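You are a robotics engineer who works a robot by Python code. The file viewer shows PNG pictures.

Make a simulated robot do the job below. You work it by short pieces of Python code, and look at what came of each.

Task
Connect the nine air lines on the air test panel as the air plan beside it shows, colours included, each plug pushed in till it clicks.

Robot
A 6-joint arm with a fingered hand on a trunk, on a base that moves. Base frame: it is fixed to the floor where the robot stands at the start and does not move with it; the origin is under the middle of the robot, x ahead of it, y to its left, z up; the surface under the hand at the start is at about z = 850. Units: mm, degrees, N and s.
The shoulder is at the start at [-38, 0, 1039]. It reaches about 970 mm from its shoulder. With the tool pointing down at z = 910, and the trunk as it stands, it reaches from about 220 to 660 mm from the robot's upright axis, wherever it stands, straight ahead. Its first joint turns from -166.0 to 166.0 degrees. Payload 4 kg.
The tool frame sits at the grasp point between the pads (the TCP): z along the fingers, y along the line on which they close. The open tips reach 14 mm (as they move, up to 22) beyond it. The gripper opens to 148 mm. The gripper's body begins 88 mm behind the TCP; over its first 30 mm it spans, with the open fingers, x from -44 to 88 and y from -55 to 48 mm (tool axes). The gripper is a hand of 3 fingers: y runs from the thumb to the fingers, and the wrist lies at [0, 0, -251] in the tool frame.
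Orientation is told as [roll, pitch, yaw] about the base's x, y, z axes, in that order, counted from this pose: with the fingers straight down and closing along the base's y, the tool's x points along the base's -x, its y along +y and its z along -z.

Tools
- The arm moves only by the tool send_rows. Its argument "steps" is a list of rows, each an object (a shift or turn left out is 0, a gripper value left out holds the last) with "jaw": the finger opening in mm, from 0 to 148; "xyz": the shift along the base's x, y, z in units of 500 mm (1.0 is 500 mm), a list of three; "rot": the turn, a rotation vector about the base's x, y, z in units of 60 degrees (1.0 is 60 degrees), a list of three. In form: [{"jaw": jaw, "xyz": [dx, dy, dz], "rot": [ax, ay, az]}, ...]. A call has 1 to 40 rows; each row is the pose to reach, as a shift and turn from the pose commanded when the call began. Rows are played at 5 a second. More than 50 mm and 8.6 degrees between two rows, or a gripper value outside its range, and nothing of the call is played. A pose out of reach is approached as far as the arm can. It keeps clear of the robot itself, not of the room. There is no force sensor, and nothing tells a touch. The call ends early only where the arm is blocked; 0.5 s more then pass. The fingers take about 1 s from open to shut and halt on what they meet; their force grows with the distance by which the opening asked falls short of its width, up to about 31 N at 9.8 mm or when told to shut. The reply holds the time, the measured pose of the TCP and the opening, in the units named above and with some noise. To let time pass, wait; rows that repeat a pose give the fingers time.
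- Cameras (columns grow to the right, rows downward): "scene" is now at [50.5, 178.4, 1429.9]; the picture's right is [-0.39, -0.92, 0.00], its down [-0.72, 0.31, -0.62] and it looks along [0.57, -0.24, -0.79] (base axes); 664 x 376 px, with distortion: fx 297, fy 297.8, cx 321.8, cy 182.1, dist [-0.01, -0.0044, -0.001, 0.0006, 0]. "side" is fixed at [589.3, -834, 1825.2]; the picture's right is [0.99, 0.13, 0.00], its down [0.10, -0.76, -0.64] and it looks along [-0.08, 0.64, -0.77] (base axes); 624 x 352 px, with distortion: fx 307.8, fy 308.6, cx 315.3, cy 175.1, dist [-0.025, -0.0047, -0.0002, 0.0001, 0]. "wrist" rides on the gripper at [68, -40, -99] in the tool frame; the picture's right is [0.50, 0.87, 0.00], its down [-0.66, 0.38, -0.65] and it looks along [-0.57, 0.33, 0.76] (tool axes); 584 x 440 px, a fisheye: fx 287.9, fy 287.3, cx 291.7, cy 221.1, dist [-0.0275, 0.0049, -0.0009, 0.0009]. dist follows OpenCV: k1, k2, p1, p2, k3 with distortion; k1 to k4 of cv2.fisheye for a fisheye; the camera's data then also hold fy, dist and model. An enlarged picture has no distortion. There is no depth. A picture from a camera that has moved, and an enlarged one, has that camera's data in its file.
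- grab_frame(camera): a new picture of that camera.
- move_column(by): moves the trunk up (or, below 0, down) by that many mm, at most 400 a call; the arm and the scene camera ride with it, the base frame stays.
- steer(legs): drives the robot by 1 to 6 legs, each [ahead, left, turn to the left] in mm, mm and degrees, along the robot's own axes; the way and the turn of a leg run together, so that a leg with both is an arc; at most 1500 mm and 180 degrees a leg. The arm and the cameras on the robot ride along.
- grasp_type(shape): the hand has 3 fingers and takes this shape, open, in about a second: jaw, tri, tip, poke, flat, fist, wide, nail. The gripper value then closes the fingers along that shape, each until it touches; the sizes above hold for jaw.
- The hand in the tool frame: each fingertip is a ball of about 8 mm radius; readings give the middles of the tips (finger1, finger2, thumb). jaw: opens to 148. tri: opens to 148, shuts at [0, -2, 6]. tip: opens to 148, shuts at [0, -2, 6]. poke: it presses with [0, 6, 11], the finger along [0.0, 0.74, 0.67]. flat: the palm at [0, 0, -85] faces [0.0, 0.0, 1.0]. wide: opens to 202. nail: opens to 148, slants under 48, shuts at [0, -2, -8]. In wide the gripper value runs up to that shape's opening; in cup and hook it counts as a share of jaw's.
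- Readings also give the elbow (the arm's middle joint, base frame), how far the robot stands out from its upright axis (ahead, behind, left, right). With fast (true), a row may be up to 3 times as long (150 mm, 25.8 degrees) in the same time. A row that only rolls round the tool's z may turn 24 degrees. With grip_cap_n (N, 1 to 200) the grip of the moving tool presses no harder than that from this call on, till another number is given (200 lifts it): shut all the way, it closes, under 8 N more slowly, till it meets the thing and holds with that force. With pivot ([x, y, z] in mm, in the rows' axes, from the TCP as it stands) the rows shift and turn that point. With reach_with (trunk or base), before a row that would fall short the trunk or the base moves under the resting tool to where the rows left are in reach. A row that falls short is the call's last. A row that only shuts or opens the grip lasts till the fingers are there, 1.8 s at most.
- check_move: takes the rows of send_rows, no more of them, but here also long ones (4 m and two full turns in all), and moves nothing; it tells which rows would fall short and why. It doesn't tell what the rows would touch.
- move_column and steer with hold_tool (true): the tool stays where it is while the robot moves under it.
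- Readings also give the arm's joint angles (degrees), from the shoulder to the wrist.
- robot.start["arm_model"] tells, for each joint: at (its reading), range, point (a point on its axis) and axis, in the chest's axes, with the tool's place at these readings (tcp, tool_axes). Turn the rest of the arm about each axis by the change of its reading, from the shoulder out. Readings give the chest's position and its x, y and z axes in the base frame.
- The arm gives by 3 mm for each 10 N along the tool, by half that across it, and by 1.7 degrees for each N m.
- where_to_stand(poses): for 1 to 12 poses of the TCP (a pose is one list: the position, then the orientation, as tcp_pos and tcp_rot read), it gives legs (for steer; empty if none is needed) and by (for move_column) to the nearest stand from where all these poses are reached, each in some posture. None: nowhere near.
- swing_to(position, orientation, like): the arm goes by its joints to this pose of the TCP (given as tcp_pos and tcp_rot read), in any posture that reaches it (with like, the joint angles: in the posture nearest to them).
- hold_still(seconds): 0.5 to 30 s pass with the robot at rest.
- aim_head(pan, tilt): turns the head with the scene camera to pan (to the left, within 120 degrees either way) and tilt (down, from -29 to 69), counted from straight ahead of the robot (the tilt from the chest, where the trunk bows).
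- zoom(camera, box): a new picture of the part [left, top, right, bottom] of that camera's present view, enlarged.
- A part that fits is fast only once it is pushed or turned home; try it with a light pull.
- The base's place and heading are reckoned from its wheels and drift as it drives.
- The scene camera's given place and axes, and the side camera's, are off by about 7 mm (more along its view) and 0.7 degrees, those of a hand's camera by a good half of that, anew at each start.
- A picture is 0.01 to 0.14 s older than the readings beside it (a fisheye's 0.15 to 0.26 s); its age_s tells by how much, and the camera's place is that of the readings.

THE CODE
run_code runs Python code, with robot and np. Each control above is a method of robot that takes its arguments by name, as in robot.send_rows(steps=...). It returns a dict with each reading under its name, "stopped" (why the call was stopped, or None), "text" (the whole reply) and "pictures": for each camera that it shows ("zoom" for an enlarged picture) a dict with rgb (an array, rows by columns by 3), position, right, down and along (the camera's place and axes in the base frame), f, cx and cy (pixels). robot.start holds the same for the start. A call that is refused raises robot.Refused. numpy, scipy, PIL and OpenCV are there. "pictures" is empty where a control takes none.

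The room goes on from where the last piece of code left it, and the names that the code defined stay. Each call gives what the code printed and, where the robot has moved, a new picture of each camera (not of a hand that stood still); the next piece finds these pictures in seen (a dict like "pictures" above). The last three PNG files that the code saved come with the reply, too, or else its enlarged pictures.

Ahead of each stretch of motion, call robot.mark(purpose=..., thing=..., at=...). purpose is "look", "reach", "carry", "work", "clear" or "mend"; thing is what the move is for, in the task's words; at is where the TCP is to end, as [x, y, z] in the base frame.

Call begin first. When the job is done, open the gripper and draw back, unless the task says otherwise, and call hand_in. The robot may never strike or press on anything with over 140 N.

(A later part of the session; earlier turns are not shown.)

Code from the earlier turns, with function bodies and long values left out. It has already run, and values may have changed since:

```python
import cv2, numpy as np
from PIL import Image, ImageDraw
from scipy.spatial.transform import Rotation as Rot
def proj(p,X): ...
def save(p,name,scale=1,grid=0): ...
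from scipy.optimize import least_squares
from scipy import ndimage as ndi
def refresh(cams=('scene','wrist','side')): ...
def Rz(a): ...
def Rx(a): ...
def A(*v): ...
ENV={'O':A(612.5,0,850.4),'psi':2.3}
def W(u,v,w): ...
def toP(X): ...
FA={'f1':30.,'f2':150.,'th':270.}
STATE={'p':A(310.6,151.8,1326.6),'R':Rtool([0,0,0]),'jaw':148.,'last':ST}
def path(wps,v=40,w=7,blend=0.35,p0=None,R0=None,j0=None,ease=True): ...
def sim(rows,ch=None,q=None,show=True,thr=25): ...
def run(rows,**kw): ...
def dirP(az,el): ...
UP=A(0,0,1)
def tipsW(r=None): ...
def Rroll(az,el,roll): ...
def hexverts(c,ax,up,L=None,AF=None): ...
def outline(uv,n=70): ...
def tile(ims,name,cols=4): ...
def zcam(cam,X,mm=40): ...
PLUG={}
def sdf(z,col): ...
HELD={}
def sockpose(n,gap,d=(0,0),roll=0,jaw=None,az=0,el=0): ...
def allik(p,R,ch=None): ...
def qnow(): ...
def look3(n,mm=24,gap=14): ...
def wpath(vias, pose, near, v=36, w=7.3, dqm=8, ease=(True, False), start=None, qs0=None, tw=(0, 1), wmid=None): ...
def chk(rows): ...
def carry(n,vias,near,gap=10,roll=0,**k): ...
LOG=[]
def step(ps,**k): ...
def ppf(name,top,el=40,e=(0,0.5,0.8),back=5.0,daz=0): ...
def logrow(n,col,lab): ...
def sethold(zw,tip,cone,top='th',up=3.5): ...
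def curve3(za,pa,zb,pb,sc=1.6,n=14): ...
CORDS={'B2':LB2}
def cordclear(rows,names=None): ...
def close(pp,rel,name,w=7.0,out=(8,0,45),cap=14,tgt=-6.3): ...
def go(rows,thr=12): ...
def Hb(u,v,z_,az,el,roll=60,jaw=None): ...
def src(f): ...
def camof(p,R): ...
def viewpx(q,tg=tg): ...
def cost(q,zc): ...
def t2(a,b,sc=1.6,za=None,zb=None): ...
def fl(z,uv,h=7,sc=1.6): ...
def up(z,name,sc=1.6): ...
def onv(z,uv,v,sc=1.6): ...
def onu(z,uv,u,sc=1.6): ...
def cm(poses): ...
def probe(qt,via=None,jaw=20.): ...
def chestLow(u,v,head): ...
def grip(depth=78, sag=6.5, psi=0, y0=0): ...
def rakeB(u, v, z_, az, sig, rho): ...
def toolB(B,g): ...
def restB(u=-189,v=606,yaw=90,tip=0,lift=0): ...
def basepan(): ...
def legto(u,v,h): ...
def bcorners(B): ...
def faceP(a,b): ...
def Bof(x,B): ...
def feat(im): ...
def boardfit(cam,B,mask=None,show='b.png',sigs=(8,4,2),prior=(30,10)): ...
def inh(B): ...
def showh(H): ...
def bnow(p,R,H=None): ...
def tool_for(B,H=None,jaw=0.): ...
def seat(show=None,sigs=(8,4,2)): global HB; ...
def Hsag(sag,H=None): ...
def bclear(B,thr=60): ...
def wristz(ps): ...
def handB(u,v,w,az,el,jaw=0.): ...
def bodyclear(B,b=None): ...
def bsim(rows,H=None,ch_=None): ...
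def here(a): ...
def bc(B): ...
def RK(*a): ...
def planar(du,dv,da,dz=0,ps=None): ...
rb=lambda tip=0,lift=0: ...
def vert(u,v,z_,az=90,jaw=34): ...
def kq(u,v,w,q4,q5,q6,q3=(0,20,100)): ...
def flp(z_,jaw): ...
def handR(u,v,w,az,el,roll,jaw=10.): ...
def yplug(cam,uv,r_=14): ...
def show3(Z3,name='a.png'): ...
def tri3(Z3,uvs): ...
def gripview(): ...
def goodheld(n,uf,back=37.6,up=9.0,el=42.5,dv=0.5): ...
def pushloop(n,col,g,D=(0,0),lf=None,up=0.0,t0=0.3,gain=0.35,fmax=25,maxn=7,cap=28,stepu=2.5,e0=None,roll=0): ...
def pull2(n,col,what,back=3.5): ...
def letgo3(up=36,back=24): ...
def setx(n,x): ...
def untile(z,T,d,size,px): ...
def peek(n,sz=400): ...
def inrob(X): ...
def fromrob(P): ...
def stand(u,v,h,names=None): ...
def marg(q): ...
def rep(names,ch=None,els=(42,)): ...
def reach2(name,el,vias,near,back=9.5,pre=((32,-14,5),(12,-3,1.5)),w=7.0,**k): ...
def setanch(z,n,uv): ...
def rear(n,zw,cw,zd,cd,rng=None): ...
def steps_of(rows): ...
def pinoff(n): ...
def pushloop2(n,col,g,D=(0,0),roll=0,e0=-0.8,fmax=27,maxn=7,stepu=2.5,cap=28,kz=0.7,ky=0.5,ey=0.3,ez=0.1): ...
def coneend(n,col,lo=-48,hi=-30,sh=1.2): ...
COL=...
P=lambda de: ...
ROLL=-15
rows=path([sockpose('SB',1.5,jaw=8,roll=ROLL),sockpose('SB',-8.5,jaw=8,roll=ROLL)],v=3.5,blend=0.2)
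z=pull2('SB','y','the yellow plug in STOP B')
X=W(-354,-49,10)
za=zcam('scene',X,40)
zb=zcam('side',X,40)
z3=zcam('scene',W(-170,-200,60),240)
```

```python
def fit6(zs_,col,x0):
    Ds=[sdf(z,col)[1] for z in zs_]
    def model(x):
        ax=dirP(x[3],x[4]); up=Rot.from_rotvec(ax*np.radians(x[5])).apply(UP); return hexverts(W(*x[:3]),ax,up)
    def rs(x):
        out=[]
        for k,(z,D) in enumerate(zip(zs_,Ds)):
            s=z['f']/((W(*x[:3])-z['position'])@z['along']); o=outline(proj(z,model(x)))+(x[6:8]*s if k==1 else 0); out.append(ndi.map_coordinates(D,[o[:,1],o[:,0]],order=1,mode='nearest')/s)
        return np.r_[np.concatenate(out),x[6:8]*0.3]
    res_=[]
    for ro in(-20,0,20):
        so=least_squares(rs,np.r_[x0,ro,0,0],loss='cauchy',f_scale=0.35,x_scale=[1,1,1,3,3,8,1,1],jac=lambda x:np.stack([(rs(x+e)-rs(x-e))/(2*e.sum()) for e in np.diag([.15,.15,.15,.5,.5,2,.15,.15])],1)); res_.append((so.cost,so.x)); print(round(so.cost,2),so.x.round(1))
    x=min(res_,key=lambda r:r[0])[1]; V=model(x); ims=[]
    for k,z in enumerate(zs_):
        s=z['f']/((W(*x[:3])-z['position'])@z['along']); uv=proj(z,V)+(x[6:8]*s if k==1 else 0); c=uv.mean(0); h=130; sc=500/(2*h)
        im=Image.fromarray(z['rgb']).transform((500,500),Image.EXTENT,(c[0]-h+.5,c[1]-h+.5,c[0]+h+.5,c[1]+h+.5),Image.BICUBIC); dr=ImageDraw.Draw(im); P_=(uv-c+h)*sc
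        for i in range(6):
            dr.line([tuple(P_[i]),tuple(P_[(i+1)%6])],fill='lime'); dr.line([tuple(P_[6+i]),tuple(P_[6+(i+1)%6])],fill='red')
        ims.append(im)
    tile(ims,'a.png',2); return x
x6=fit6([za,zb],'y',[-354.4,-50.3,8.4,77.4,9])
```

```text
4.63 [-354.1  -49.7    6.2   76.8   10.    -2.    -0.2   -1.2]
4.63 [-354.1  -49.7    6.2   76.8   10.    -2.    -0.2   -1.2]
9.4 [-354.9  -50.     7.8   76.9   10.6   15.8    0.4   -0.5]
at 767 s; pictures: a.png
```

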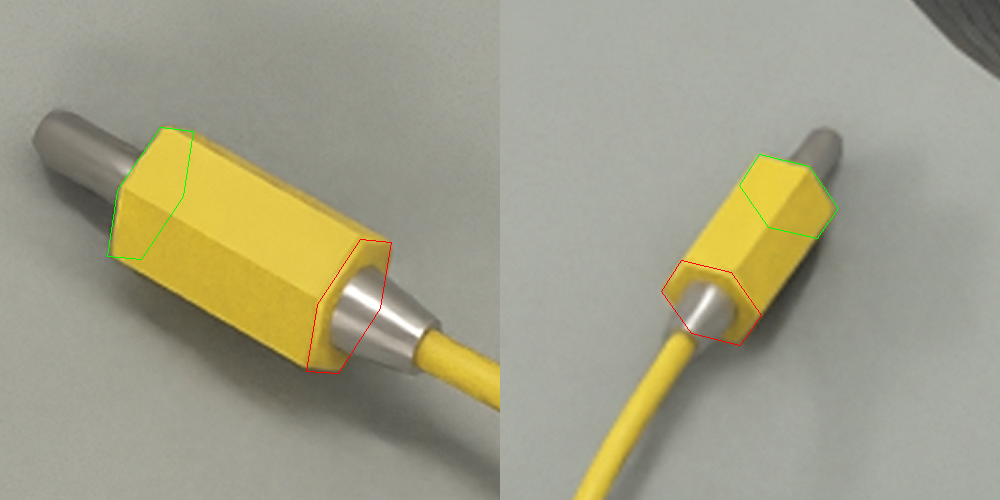

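```python
PLUG['Y4b']=(-354.6,-50.4,77.0)
CORDS['B4']=np.array([A(-40,-132,212)+(A(-235,-195,45)-A(-40,-132,212))*s+A(-25,0,20)*4*s*(1-s) for s in np.linspace(0,1,40)])
CORDS['Y3']=np.array([A(-40,-362,212)+(A(-170,-330,20)-A(-40,-362,212))*s+A(-35,0,15)*4*s*(1-s) for s in np.linspace(0,1,40)])
r1=letgo3(up=34,back=26)
P=lambda de:ppf('Y4b','th',54+de,back=9.5); pp=P(0)
r2,qs=wpath([(-120,-270,255),(-250,-120,170)],P(3)(44,fwd=-8),(-66,-22,-151),start=r1[-1],ease=(False,False),w=8,dqm=8)
rows=r1+r2; rows+=path([P(1)(22,fwd=-2),pp(9.8)+(7,)],v=15,p0=rows[-1][0],R0=rows[-1][1],j0=rows[-1][2],ease=False); chk(rows); cordclear(rows[5:]); print(qs[::2].round()); sim(rows[6:],q=qs[1],thr=45)
for p,R_,j in rows[::2]: print(toP(p).round(),end=' ')
```

```text
23 rows; ik err 0.0 max dq 13 limit margin 2 min|q5| 1 q [ -12.3    5.6  144.6  -65.3  -21.9 -150.9] [(-1, 'tip-cyl', 0), (1, 'tip-table', 22), (5, 'finger-cyl', 0), (10, 'finger-table', 22)]
every row is in reach
cords {'B2': (132, 'tip', 11), 'B3': (196, 'tip', 10), 'Y2': (129, 'tip', 12), 'Y1': (89, 'tip', 11), 'B4': (50, 'tip', 7), 'Y3': (40, 'tip', 0)}
[[  15.   -8.  116.  -40.   22. -147.]
 [   9.  -14.  125.  -49.   16. -143.]
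 [   3.  -19.  132.  -57.   10. -138.]
 [  -2.  -19.  137.  -66.    4. -134.]
 [  -7.  -17.  141.  -74.   -2. -130.]
 [ -10.  -13.  143.  -83.   -9. -125.]
 [ -12.   -6.  143.  -91.  -15. -121.]]
17 rows; ik err 0.0 max dq 13 limit margin 2 min|q5| 1 q [ -12.3    5.6  144.6  -65.3  -21.9 -150.9] [(1, 'tip-table', 16), (10, 'finger-table', 16)]
[ -23. -361.  223.] [ -35. -361.  236.] [ -50. -361.  257.] [ -93. -304.  256.] [-138. -247.  252.] [-179. -193.  229.] [-221. -146.  195.] [-267. -108.  155.] [-313.  -80.  108.] [-357.  -62.   54.] [-356.  -57.   32.] [-356.  -55.   20.]
at 767 s; pictures: scene, wrist, side
```

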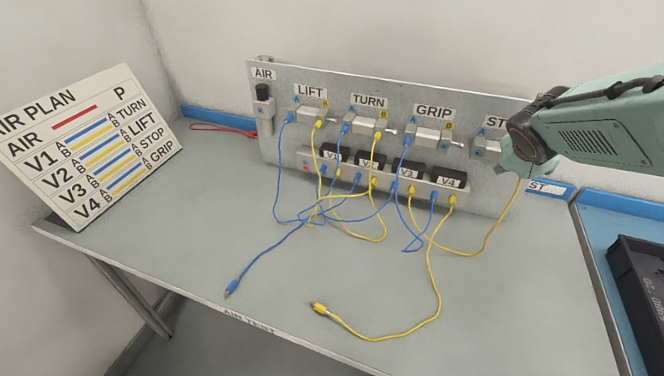

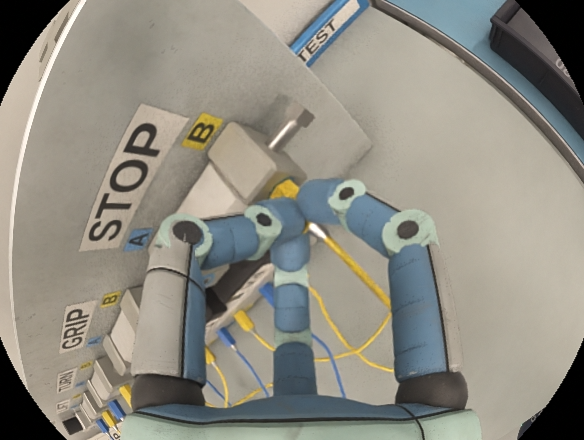

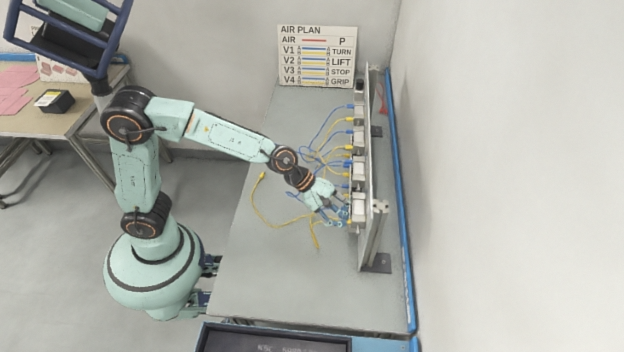

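```python
robot.mark(purpose='clear',thing='yellow plug in STOP B',at=r1[-1][0].tolist()); run(r1,grip_cap_n=8)
rows=rows[len(r1):]
robot.mark(purpose='reach',thing='yellow air line plug for GRIP B',at=rows[-1][0].tolist())
run(rows,grip_cap_n=8)
def atplug2(name,el,w,ro=0):
    refresh(); u,v,az=PLUG[name]; Rr=Rz(-az); T=np.array([Rr@(toP(t)-A(u,v,0)) for t in tipsW()]); lo=np.argsort(T[:,2])[:2]; m=T[lo].mean(0)
    z=zcam('wrist',W(u,v,w),38); D=sdf(z,name[0].lower())[1]; s=z['f']/((W(u,v,w)-z['position'])@z['along'])
    def model(x):
        ax=dirP(x[2],el); return hexverts(W(x[0],x[1],w),ax,Rot.from_rotvec(ax*np.radians(ro)).apply(UP))
    def rs(x): o=outline(proj(z,model(x))); return ndi.map_coordinates(D,[o[:,1],o[:,0]],order=1,mode='nearest')/s
    so=least_squares(rs,[u,v,az],loss='cauchy',f_scale=0.35,x_scale=[1,1,3],jac=lambda x:np.stack([(rs(x+e*0.15)-rs(x-e*0.15))/0.3 for e in np.eye(3)],1)); x=so.x
    im=Image.fromarray(z['rgb']); dr=ImageDraw.Draw(im); P_=proj(z,model(x))
    for i in range(6):
        dr.line([tuple(P_[i]),tuple(P_[(i+1)%6])],fill='lime'); dr.line([tuple(P_[6+i]),tuple(P_[6+(i+1)%6])],fill='red')
    im.save('m.png'); o=(Rr@A(x[0]-u,x[1]-v,0))[:2]
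    print('fit %.2f'%np.mean(np.abs(so.fun)<0.5),'tips mid',m.round(1),'wrist fit',o.round(1),'-> tips rel. plug',(m[:2]-o).round(1),'daz %.1f'%(x[2]-az)); return m[:2]-o
rel=atplug2('Y4b',10,9.2); print(qnow(),coneend('SB','y'))
```

```text
t 768.7 stopped None tcp [584.7, -351.1, 1109.4] [-43.6, 15.8, 92.8] err [-1.4 -0.9  0.7] [-0.1 -0.2  0.3] open 26.1
t 772.7 stopped None tcp [264.8, -62.7, 872.6] [-35.9, -0.1, 170.3] err [ 1.  -0.6  0.5] [-0.1  0.1  0.1] open 27.6
fit 0.89 tips mid [-10.6  -1.4   8.7] wrist fit [-2.4 -0.4] -> tips rel. plug [-8.2 -1. ] daz 0.1
[ -12.2    5.7  144.4  -66.4  -22.  -150. ] (np.float64(-36.05), np.float64(1.7), np.float64(20.5))
at 773 s; pictures: scene, wrist, side, m.png
```

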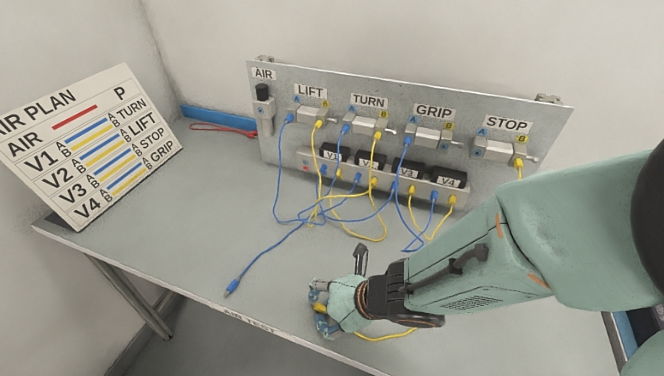

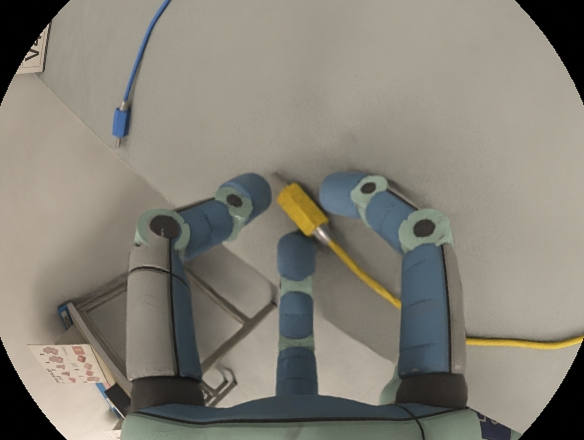

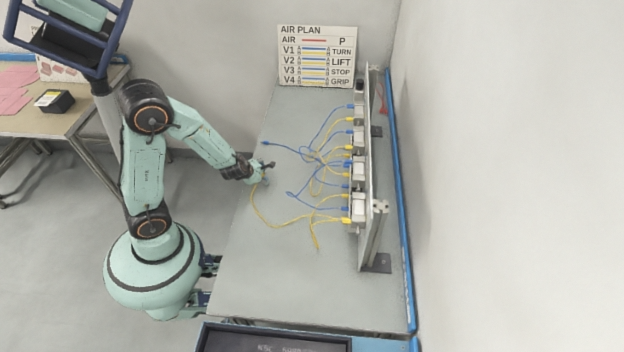

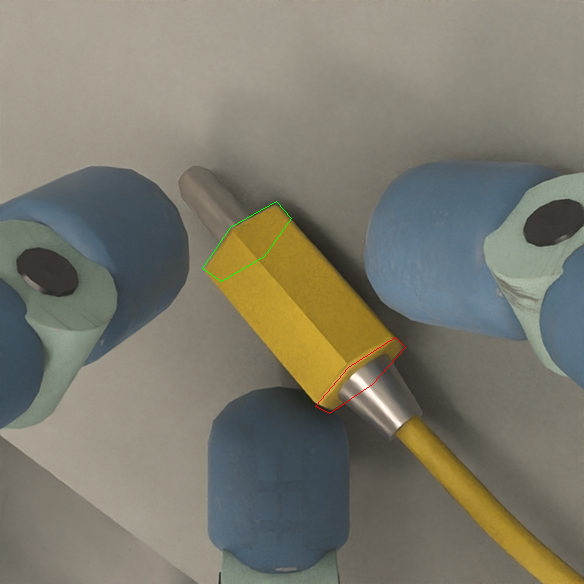

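```python
robot.mark(purpose='carry',thing='yellow air line plug to GRIP B',at=sockpose('GB',10)[0].tolist())
close(pp,rel,'Y4b',w=9.0,out=(8,-14,48),tgt=-8.5); zw=gripview()
```

```text
t 774.3 stopped None tcp [262.0, -66.7, 869.4] [-35.9, -0.1, 170.3] err [-0.5 -1.9  0. ] [-0.1  0.1  0.1] open 23.2
[[12.6, 4.8, 3.7], [-13.4, 4.9, 3.2], [-0.1, -11.8, 2.3]]
t 775.8 stopped None tcp [276.0, -60.1, 919.2] [-35.9, -0.1, 170.3] err [-1.6 -0.8  1.8] [-0.1  0.1  0.1] open 18.2
[[11.4, 2.1, 3.5], [-11.2, 1.7, 3.1], [-0.2, -7.1, -0.6]]
at 776 s; pictures: scene, wrist, side, a.png, b.png
```

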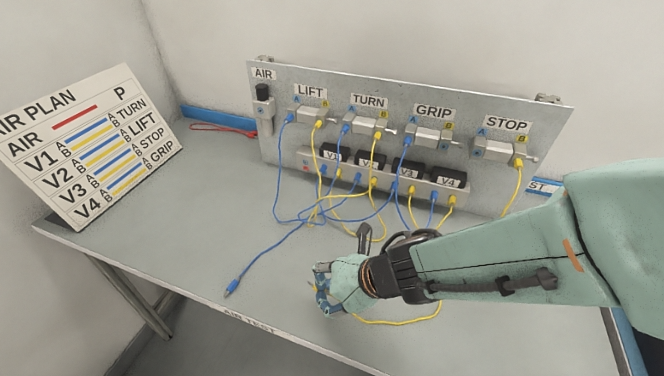

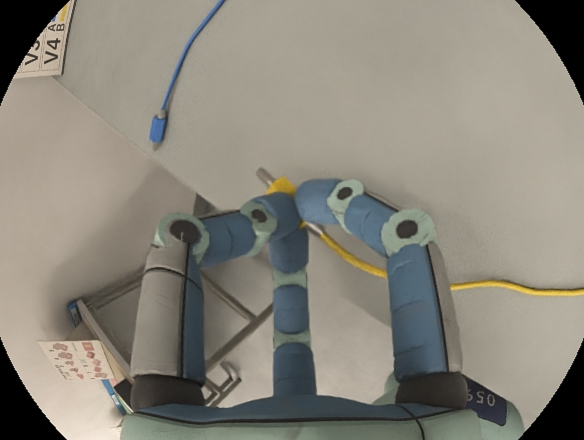

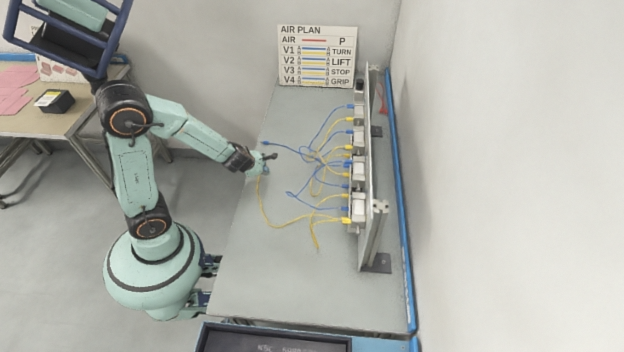

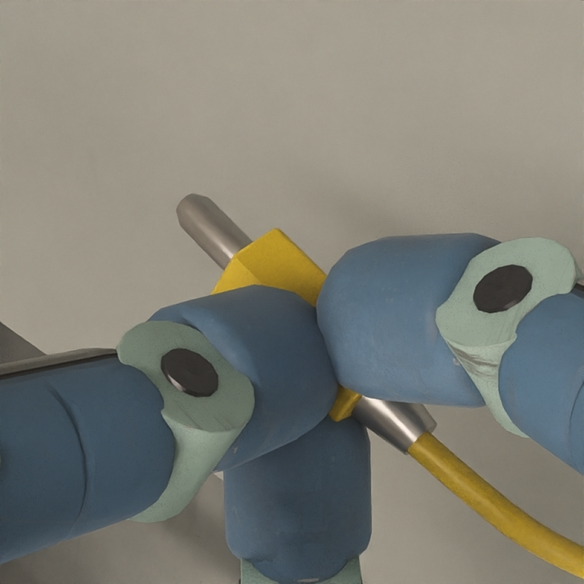

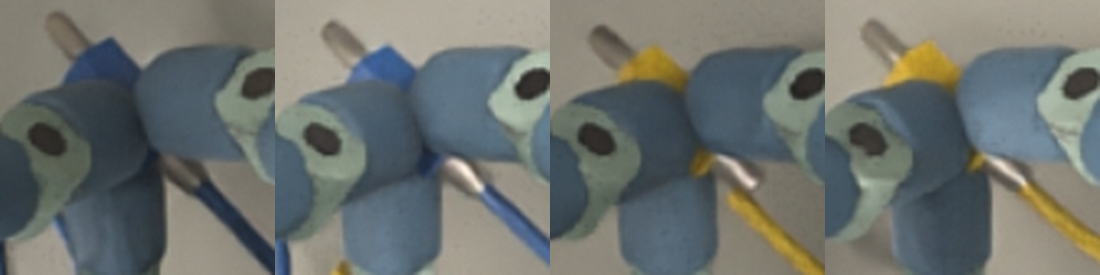

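```python
sethold(zw,(185,201),(421,438),up=1); print('pitch',np.degrees(np.arccos(HELD['ax'][2])))
ROLL=-4
print([q.round() for q in allik(*sockpose('GB',10,roll=ROLL)[:2])])
rows=carry('GB',[(-290,-95,150),(-205,-175,215),(-115,-212,226)],(-42,26,-128),roll=ROLL); cordclear(rows); sim(rows,thr=45)
print()
for p,R,j in rows[::2]:
    a=Rz(-ENV['psi'])@R@HELD['ax']; print(np.degrees([np.arctan2(a[1],a[0]),-np.arcsin(a[2])]).round(),end=' ')
```

```text
tip [ -2.2 -22.2  32.1] cone [ 1.  14.  -2.6] pitch above tool z 46.1 yaw -3.7
{'tip': array([ -2.2, -22.5,  31.7]), 'ax': array([-0.1, -0.7,  0.7]), 'top': 'th'}
pitch 47.226560865044924
[array([  -1.,    4.,  105.,  -51.,   34., -116.]), array([ -1.,   4., 105., 129., -34.,  64.])]
16 rows; ik err 0.0 max dq 7 limit margin 4 min|q5| 0 q [  -1.     3.9  105.5  -51.1   34.2 -115.9] []
every row is in reach
[[ -12.   -4.  142.  -91.  -18. -122.]
 [ -10.  -21.  140.  -72.    9. -118.]
 [  -3.   -0.  110.  -53.   35. -113.]]
[-327.  -22.   68.] [-289.  -48.  121.] [-247.  -83.  163.] [-205. -127.  195.] [-157. -167.  212.] [-102. -200.  218.] [ -40. -213.  219.] [ -16. -213.  213.] cords {'B2': (132, 'tip', 0), 'B3': (203, 'tip', 0), 'Y2': (126, 'tip', 0), 'Y1': (98, 'tip', 1), 'B4': (33, 'finger', 15), 'Y3': (115, 'finger', 15)}
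16 rows; ik err 0.0 max dq 7 limit margin 4 min|q5| 0 q [  -1.     3.9  105.5  -51.1   34.2 -115.9] [(26, 'tip-cyl', 15), (28, 'finger-cyl', 15)]

[78.  6.] [66.  3.] [53. -1.] [40. -3.] [26. -3.] [13. -2.] [-0. -0.] [-0.  0.]
at 776 s; pictures: scene, wrist, side
```

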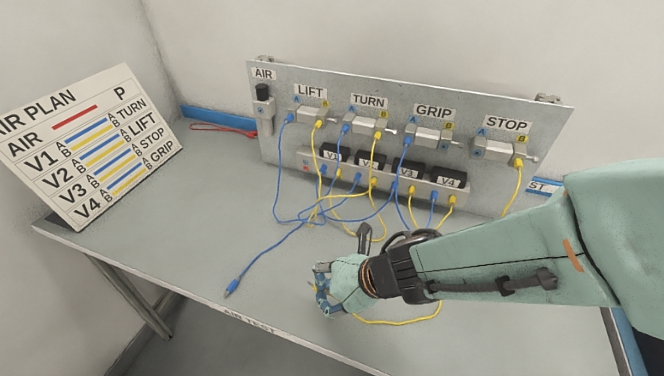

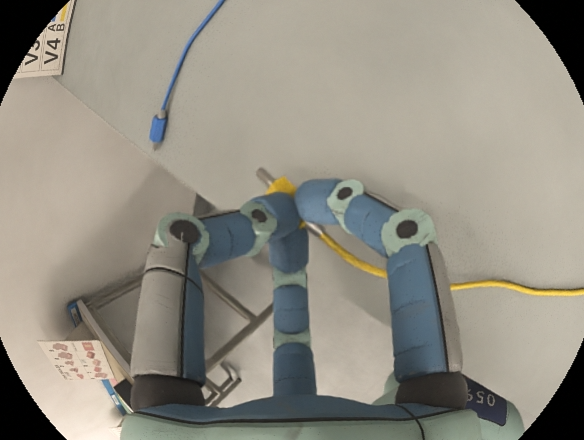

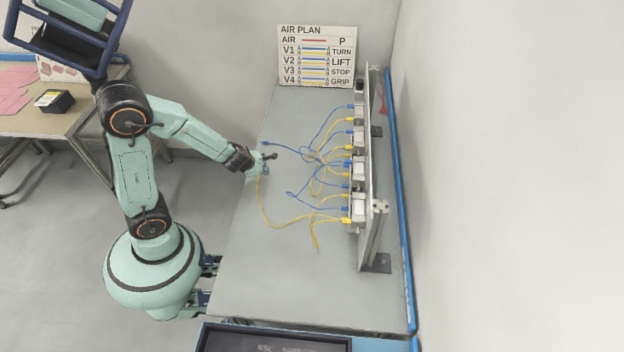

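```python
go(rows); print(qnow()); zw,zs,zd=look3('GB'); save(zw,'a.png'); save(zd,'c.png')
```

```text
t 779.4 stopped None tcp [579.7, -199.2, 1070.9] [-43.6, 7.9, 89.5] err [ 0.1  1.6 -1.4] [ 0.1 -0.2  0.1] open 18.2
[  -1.2    4.   105.4  -51.5   34.2 -115.4]
at 780 s; pictures: scene, wrist, side, a.png, c.png
```

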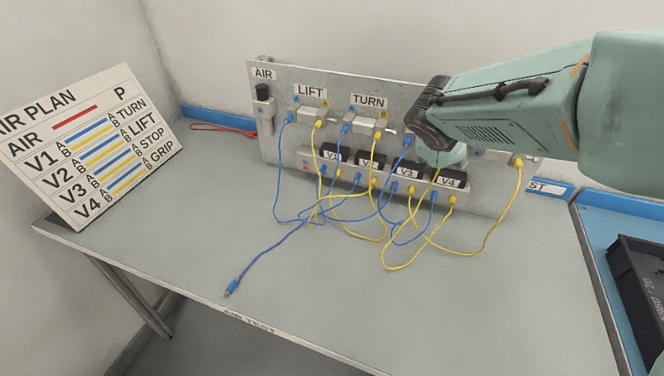

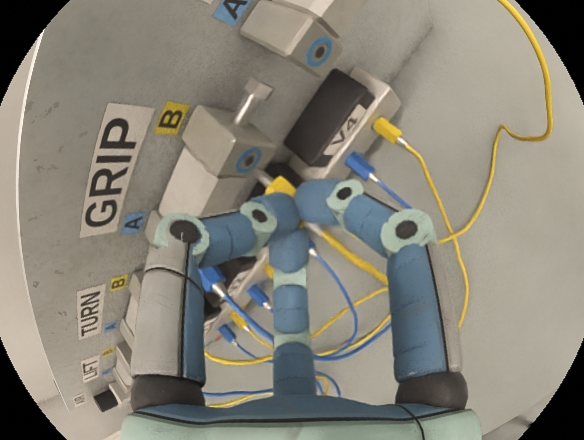

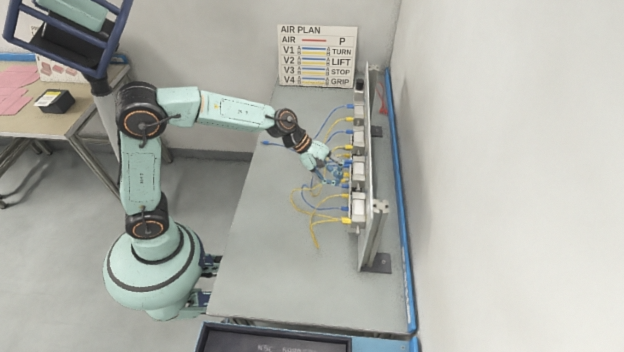

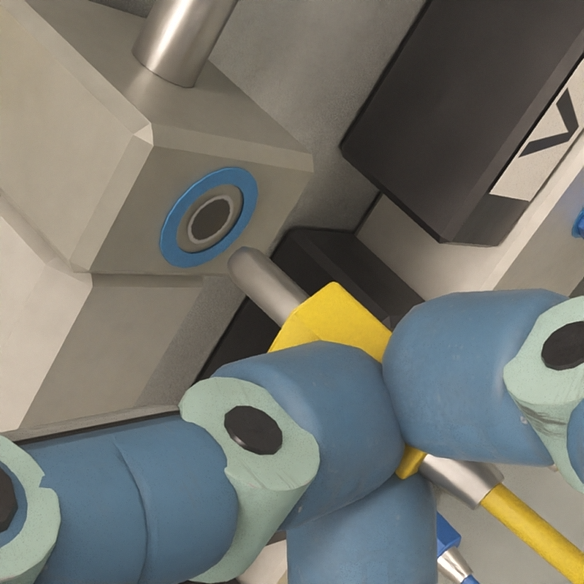

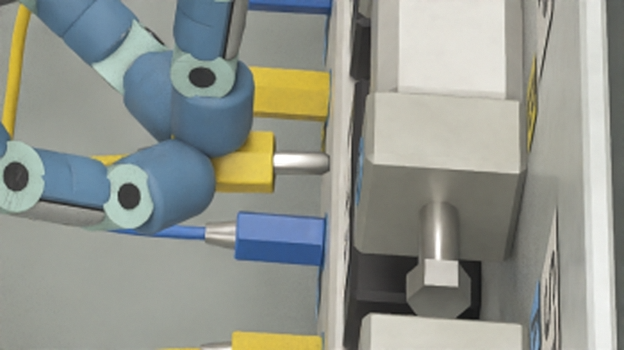

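```python
SIDE0=(1.5,0.7)
x=align2('GB','y',zw,(236,256),(490,491),None,None,None,zd,(329,164),None)
```

```text
wrist ring shift [ 0.6 -0.2  0.3] dia 17.4
side tilt -3.5 q 1.0
tip rel. socket [-7.9  0.9  0.8] az -0.0 el -5.2; side shift 1.2 0.2 wrist range 2.9 res 2.2 | model [-9.6  0.4 -0.3] 0.2 -0.1
at 780 s; pictures: al.png
```

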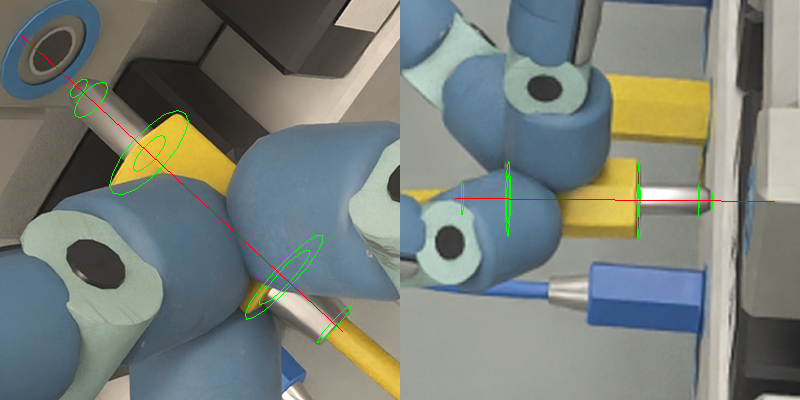

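```python
robot.mark(purpose='work',thing='push the yellow plug into GRIP B',at=sockpose('GB',-15,roll=ROLL)[0].tolist())
setx('GB',(-7.9,0.9,0.7,0.4,-4.6))
rows=path([sockpose('GB',3,jaw=8,roll=ROLL)],v=5,w=3); sim(rows); run(rows); zw,zs,zd=look3('GB'); save(zw,'a.png'); save(zd,'c.png')
```

```text
3 rows; ik err 0.0 max dq 6 limit margin 43 min|q5| 35 q [   0.2    5.7  100.1  -40.4   38.4 -127.2] [(20, 'tip-cyl', 2), (21, 'finger-cyl', 2)]
t 780.5 stopped None tcp [584.9, -201.0, 1075.6] [-38.9, 8.3, 89.5] err [-0.3  0.1  0.8] [ 0.1 -0.1 -0.2] open 18.2
at 781 s; pictures: scene, wrist, side, a.png, c.png
```

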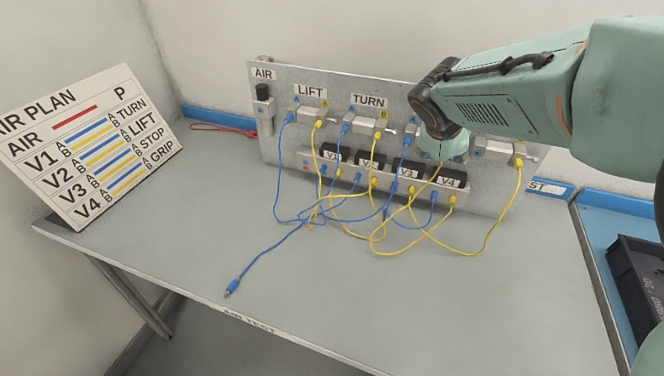

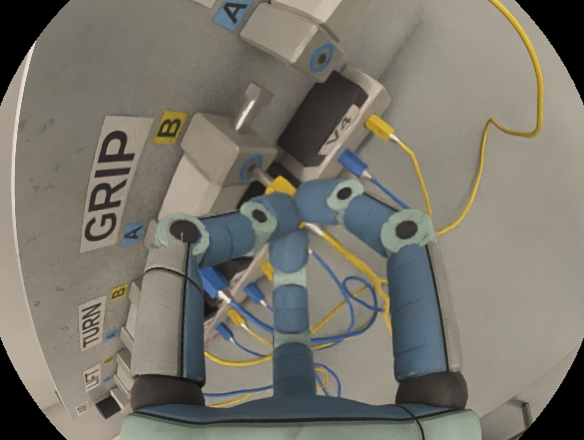

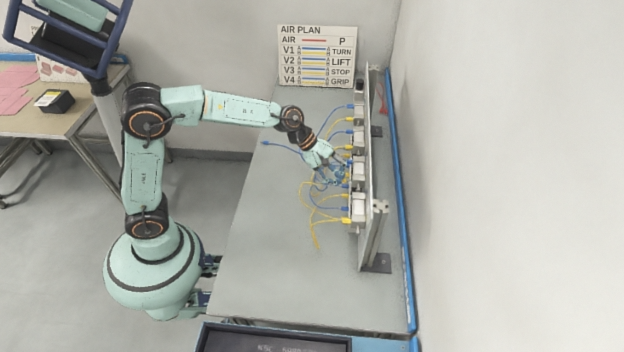

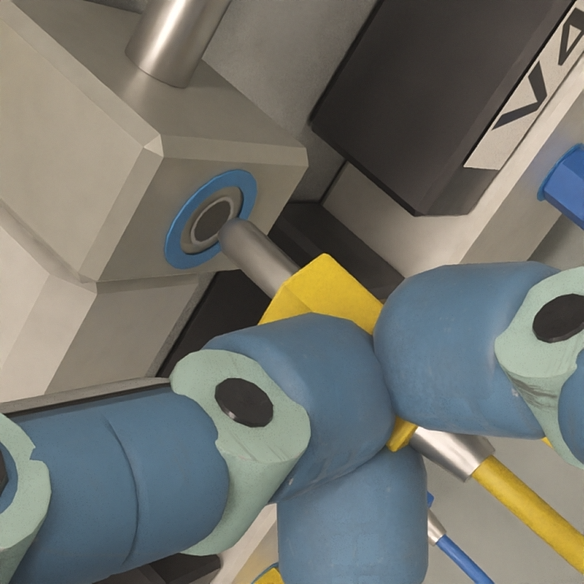

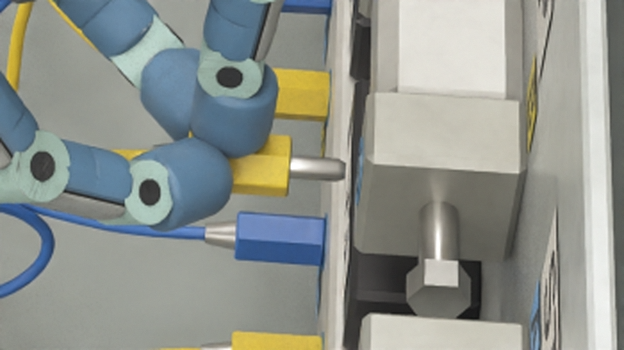

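```python
setanch(zw,'GB',(211,219)); x=align2('GB','y',zw,(227,228),(481,461),None,None,None,zd,(346,170),None,upd=False); print(pinoff('GB'))
```

```text
[2.3 0.  1.2]
wrist no ring: stored shift
side tilt 0.5 q 1.0
tip rel. socket [-3.1 -0.7  0. ] az -0.2 el -0.1; side shift 1.6 0.4 wrist range 2.8 res 2.2 | model [-4.4 -0.5 -0.1] 0.1 -0.2
[-40.3  -1.    2.9]
at 781 s; pictures: al.png
```

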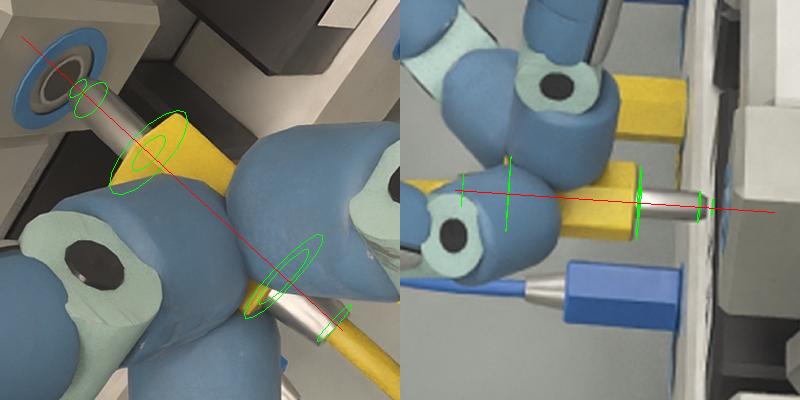

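```python
setx('GB',(-3.6,-0.9,0.2,0,0))
rows=path([sockpose('GB',1.5,jaw=8,roll=ROLL),sockpose('GB',-8.5,jaw=8,roll=ROLL)],v=3.5,blend=0.2); sim(rows)
run(rows); z=logrow('GB','y',-8.5); refresh(('wrist',)); print(pinoff('GB'))
if LOG[-1][3]>-11:
    ok,g,D=pushloop2('GB','y',-8.5,D=(0,0.8),roll=ROLL); print(ok,g,D,coneend('GB','y'))
save(dict(rgb=LOG[-1][5]),'a.png')
```

```text
5 rows; ik err 0.0 max dq 1 limit margin 43 min|q5| 38 q [   0.8    7.3   97.8  -39.5   38.6 -128.6] [(8, 'tip-cyl', 4), (10, 'finger-cyl', 4)]
t 782.2 stopped None tcp [595.1, -198.8, 1075.0] [-38.9, 8.4, 89.8] err [-2.1  0.7  0.4] [-0.  -0.1  0.1] open 17.8
  -8.5 cmd [-30.5   1.3   9.6] err [-2.   0.9  0.4] hex  -1.49 ( 0.3) rear-up   nan deg (edge nan q 0.0) [ 5.1  3.1 -5.8]
[-30.    0.5   2.8]
 -11.0 cmd [-28.    1.3  10.4] err [-4.7  1.6  0.7] hex  -1.48 ( 0.3) rear-up   nan deg (edge nan q 0.0) [ 5.1  3.1 -1.3]
 -13.5 cmd [-25.5   2.   10.8] err [-5.   1.7  1.8] hex  -1.51 ( 0.3) rear-up   nan deg (edge nan q 0.0) [5.9 3.1 0. ]
 -16.0 cmd [-23.    2.7  12. ] err [-7.   0.3  1.8] hex  -1.48 ( 0.2) rear-up   nan deg (edge nan q 0.0) [5.9 2.  0. ]
 -16.0 cmd [-23.    2.7  13.1] err [-5.3  1.2  0.4] hex  -1.50 ( 0.3) rear-up   nan deg (edge nan q 0.0) [7.3 2.  0. ]
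 -18.5 cmd [-20.5   3.1  13.4] err [-2.   0.4  2.6] hex  -1.47 (-11.1) rear-up   nan deg (edge nan q 0.0) [ 6.1 -2.   0. ]
 -21.0 cmd [-18.    3.1  13.4] err [-1.  -1.2  1.6] hex  -1.52 ( 0.2) rear-up   nan deg (edge nan q 0.0) [ 6.5 -1.4  0. ]
 -23.5 cmd [-15.5   3.1  13.4] err [-2.5  0.9  1.4] hex  -1.45 ( 0.2) rear-up   nan deg (edge nan q 0.0) [ 3.   4.3 -5.7]
False -23.5 [1.8 3.8] (np.float64(-46.15), np.float64(3.7), np.float64(5.8))
at 787 s; pictures: scene, wrist, side, a.png
```

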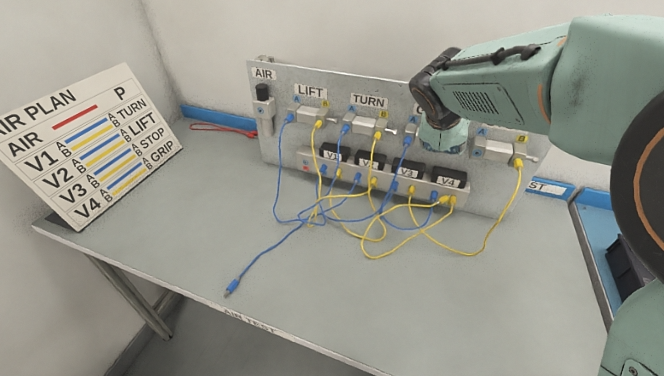

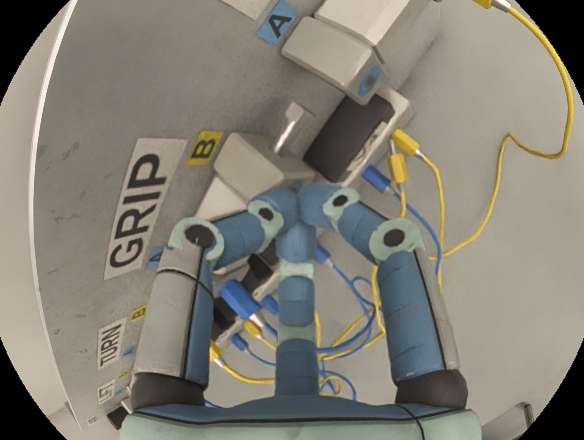

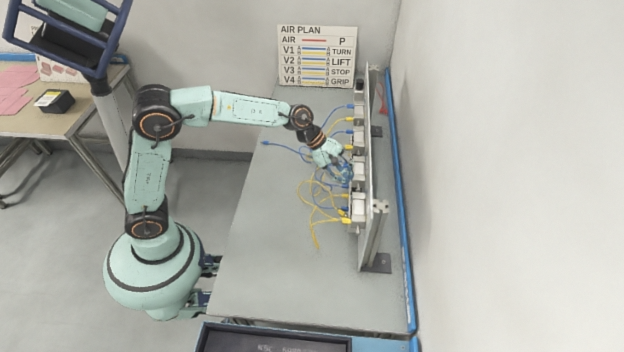

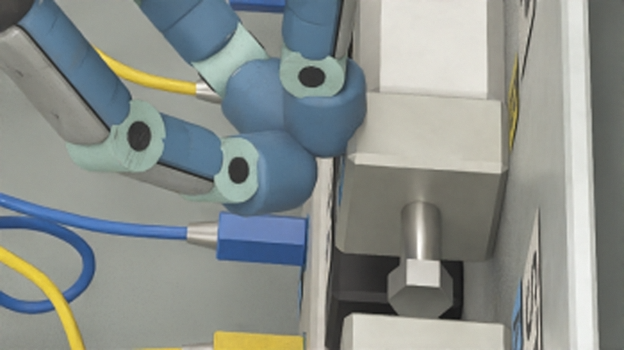

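```python
ims=[Image.fromarray(L[5]).crop((130,70,400,250)).resize((405,270),Image.LANCZOS) for L in LOG[-8:-2]]; tile(ims,'a.png',3)
refresh(); X=W(-50,-250,30); za=zcam('scene',X,90); zb=zcam('side',X,90); zc=zcam('wrist',X,90); tile([Image.fromarray(za['rgb']),Image.fromarray(zb['rgb'])],'b.png',2); save(zc,'c.png')
```

```text
at 787 s; pictures: a.png, b.png, c.png
```

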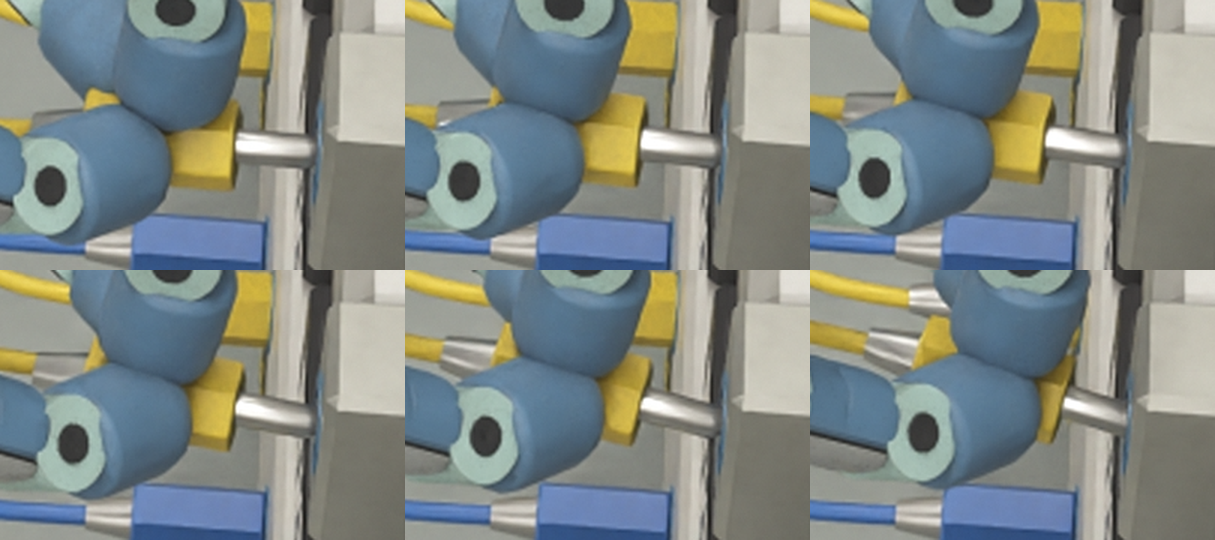

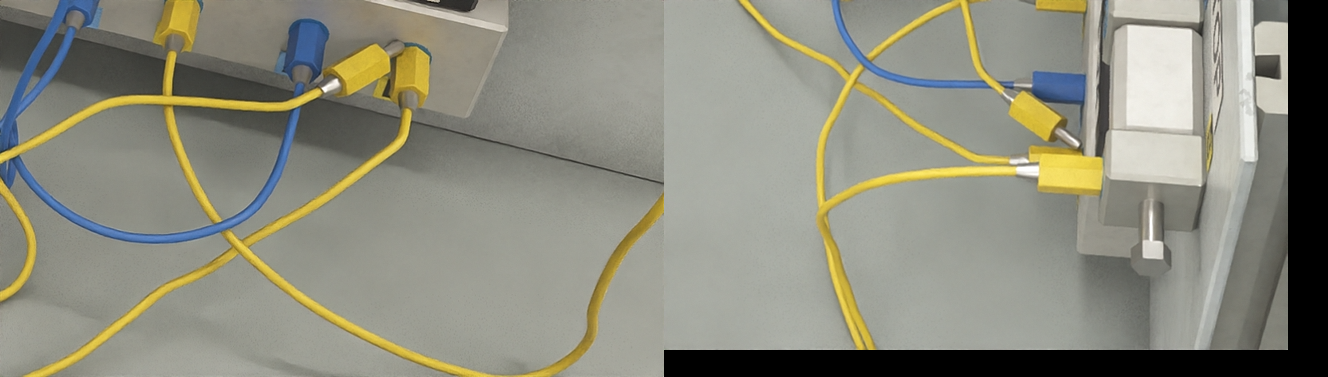

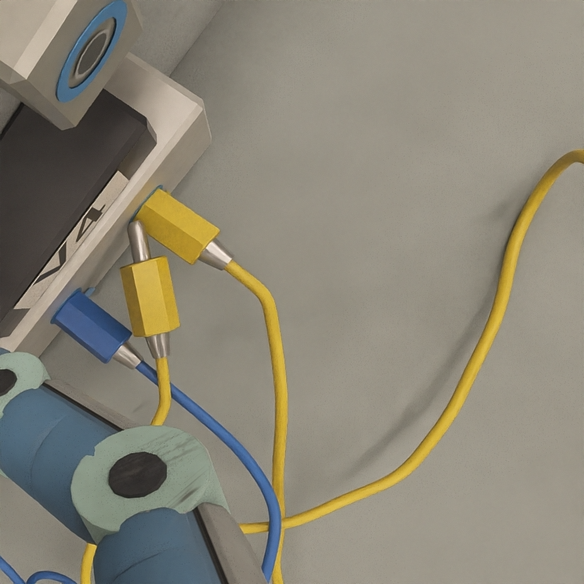

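```python
X=W(-130,-200,60); za=zcam('scene',X,130); zb=zcam('side',X,130)
Image.fromarray(za['rgb']).resize((1062,603),Image.LANCZOS).save('a.png'); Image.fromarray(zb['rgb']).resize((998,560),Image.LANCZOS).save('b.png')
for n in ('V4A','V4B','V3B'): print(n,coneend(n,COL[n]))
```

```text
V4A (np.float64(-47.15), np.float64(-0.8), np.float64(13.7))
V4B (np.float64(-35.95), np.float64(1.2), np.float64(15.3))
V3B (np.float64(-35.8), np.float64(0.7), np.float64(18.0))
at 787 s; pictures: a.png, b.png
```

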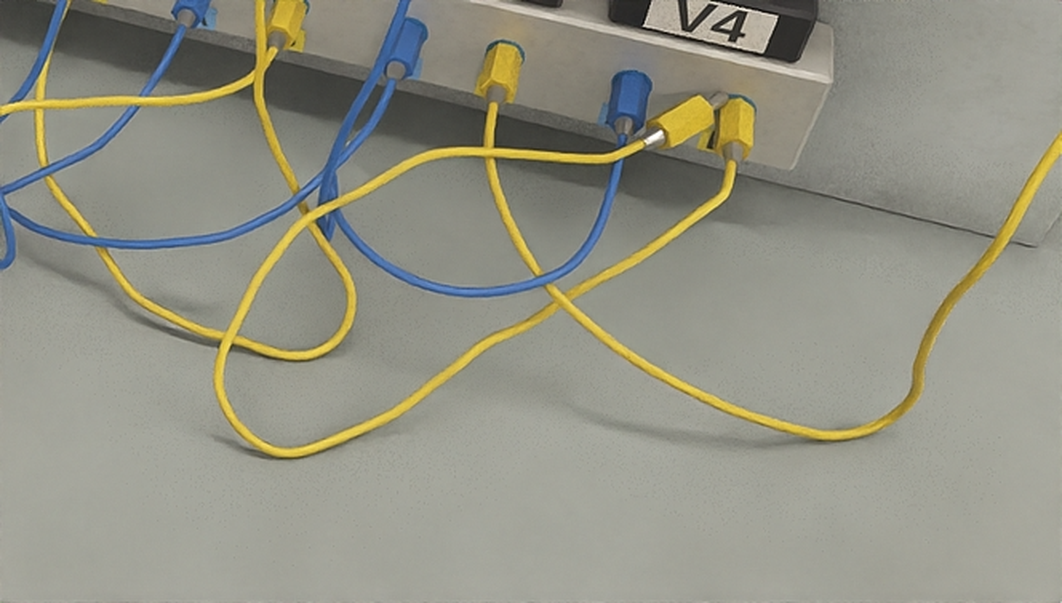

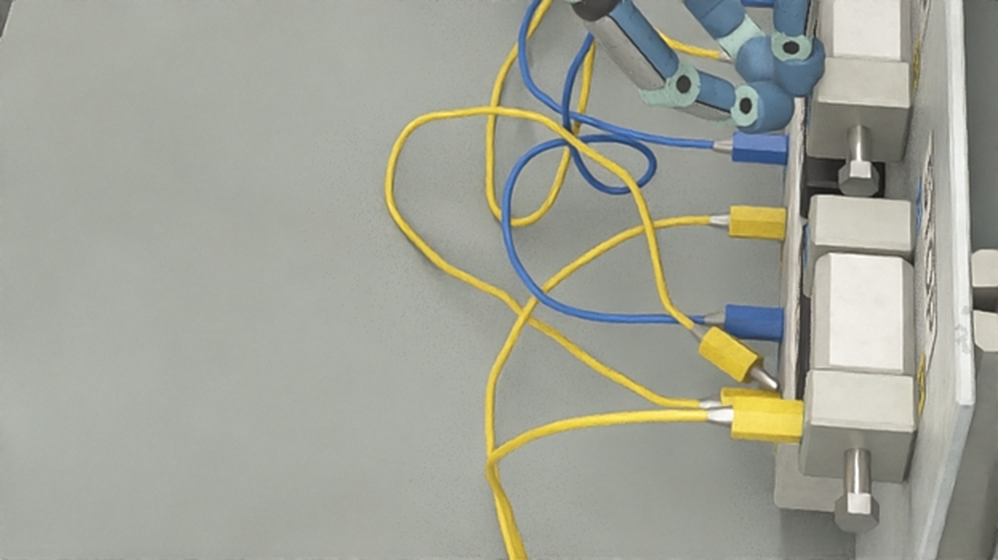

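```python
pa=[(643,144),(620,154),(590,158),(540,155),(490,152),(440,154),(400,170),(350,198),(300,225),(265,272),(235,325),(220,375),(228,420),(260,448),(295,454),(340,440),(400,408),(450,372),(490,342),(540,317),(600,280),(660,243),(715,205),(732,165)]
pb=[(694,328),(675,316),(662,292),(655,255),(647,222),(633,185),(610,164),(570,138),(535,118),(490,111),(440,115),(405,130),(391,165),(391,205),(415,243),(455,273),(500,294),(540,325),(590,358),(640,388),(675,403),(700,405)]
Y4c=curve3(za,pa,zb,pb,sc=1.6); print(Y4c[:24:2].round(1)); print(Y4c[24::6].round()); print('len',np.linalg.norm(np.diff(ndi.uniform_filter1d(Y4c,5,axis=0,mode='nearest'),axis=0),axis=1).sum())
f=lambda p:((p[0]+.5)/1.6-.5,(p[1]+.5)/1.6-.5)
for nm,a,b_ in [('tip',(722,95),(776,388)),('cone',(643,144),(694,328)),('V4A cone',(624,134),(706,320)),('V3B cone',(494,100),(710,220))]: print(nm,tri3([za,zb],[f(a),f(b_)]))
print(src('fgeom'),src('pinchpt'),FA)
```

```text
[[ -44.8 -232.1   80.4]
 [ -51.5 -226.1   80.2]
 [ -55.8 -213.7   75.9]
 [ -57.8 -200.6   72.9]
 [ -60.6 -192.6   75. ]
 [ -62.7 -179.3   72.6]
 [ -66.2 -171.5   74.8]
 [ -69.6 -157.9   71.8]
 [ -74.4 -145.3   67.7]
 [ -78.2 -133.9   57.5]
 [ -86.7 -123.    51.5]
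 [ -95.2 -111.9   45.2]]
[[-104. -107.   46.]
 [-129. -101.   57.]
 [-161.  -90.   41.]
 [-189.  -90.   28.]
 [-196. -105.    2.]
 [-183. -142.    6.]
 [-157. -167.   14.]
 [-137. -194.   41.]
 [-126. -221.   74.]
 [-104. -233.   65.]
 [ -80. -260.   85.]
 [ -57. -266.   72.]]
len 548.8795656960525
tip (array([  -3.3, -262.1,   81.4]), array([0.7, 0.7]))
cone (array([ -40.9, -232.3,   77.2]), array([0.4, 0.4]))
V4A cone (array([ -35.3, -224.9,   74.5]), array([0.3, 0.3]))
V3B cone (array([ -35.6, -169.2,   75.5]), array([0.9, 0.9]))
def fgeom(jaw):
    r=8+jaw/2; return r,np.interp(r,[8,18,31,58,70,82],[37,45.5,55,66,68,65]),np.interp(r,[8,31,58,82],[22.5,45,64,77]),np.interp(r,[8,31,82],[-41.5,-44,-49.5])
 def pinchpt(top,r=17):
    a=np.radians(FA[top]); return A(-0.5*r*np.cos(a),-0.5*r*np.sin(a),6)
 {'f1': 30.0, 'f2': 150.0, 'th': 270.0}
at 787 s; pictures: none, as the robot has not moved
```

```python
pa=[(403,0),(385,50),(352,115),(330,175),(326,215),(329,236),(333,205),(336,215),(360,250),(410,280),(480,292),(550,280),(595,240),(612,190),(622,140)]
pb=[(590,35),(572,70),(566,120),(580,170),(620,190),(652,165),(635,143),(590,137),(540,147),(512,180),(510,250),(540,297),(590,318),(650,319),(700,319)]
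B4c=curve3(za,pa,zb,pb,sc=1.6); print(B4c[::7].round())
top=np.array([A(-38,-132,212)+(B4c[0]-A(-38,-132,212))*s+A(-12,0,12)*4*s*(1-s) for s in np.linspace(0,1,15)]); CORDS['B4']=np.vstack([top,B4c])
CP=A(-59,-198,74.3)
def pinchC(az,el,back=0,jaw=24,C=None):
    R=Rroll(az,el,60); return (W(*(CP if C is None else C))-R@A(0,-5,2+back),R,jaw)
p0,R0=STATE['p'],STATE['R']; d=dirP(0,0)
r0=path([(p0-d*22+UP*2,R0,14)],v=12,ease=False)
print([q.round() for q in allik(*pinchC(14,55)[:2])])
r2,qs=wpath([(-85,-213,175)],pinchC(14,55,40),(-60,15,-110),start=r0[-1],ease=(False,False),v=28)
rows=r0+r2; rows+=path([pinchC(14,55,16),pinchC(14,55,0)+(8,)],v=14,p0=rows[-1][0],R0=rows[-1][1],j0=24,ease=False); chk(rows); cordclear(rows); print(qs.round()); sim(rows[3:],q=qs[0],thr=40)
for p,R_,j in rows: print(toP(p).round(),end=' ')
```

```text
[[ -94. -128.  158.]
 [-100. -119.  132.]
 [-106. -113.   98.]
 [-107. -112.   62.]
 [ -96. -115.   28.]
 [ -71. -111.   22.]
 [ -81. -108.   40.]
 [-104. -114.   57.]
 [-126. -130.   59.]
 [-130. -154.   52.]
 [-128. -182.   54.]
 [-114. -207.   58.]
 [ -90. -221.   63.]
 [ -66. -224.   69.]
 [ -42. -224.   72.]]
[array([   7.,   13.,  116.,  -14.,    6., -162.])]
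12 rows; ik err 0.0 max dq 7 limit margin 6 min|q5| 6 q [   7.3   13.1  115.5  -13.9    6.2 -161.7] [(4, 'tip-cyl', 0), (9, 'finger-cyl', 0)]
every row is in reach
cords {'B2': (175, 'finger', 1), 'B3': (143, 'finger', 11), 'Y2': (241, 'finger', 11), 'Y1': (101, 'finger', 1), 'B4': (-7, 'tip', 10), 'Y3': (60, 'cam', 9)}
[[   1.    4.  103.  -35.   35. -134.]
 [   3.    2.  108.  -30.   30. -140.]
 [   4.    1.  112.  -25.   25. -147.]
 [   6.    3.  115.  -19.   19. -154.]
 [   7.    5.  117.  -14.   14. -160.]
 [   7.    7.  118.  -10.    9. -166.]]
9 rows; ik err 0.0 max dq 7 limit margin 6 min|q5| 6 q [   7.3   13.1  115.5  -13.9    6.2 -161.7] [(35, 'finger-manif', 8), (36, 'tip-manif', 8), (38, 'finger-valves', 8)]
[ -27. -209.  228.] [ -38. -209.  229.] [ -57. -211.  215.] [ -75. -213.  198.] [ -85. -213.  177.] [ -86. -212.  154.] [ -86. -209.  130.] [ -86. -205.  106.] [ -79. -203.   95.] [ -72. -201.   85.] [ -68. -200.   79.] [ -64. -199.   73.]
at 787 s; pictures: scene, wrist, side
```

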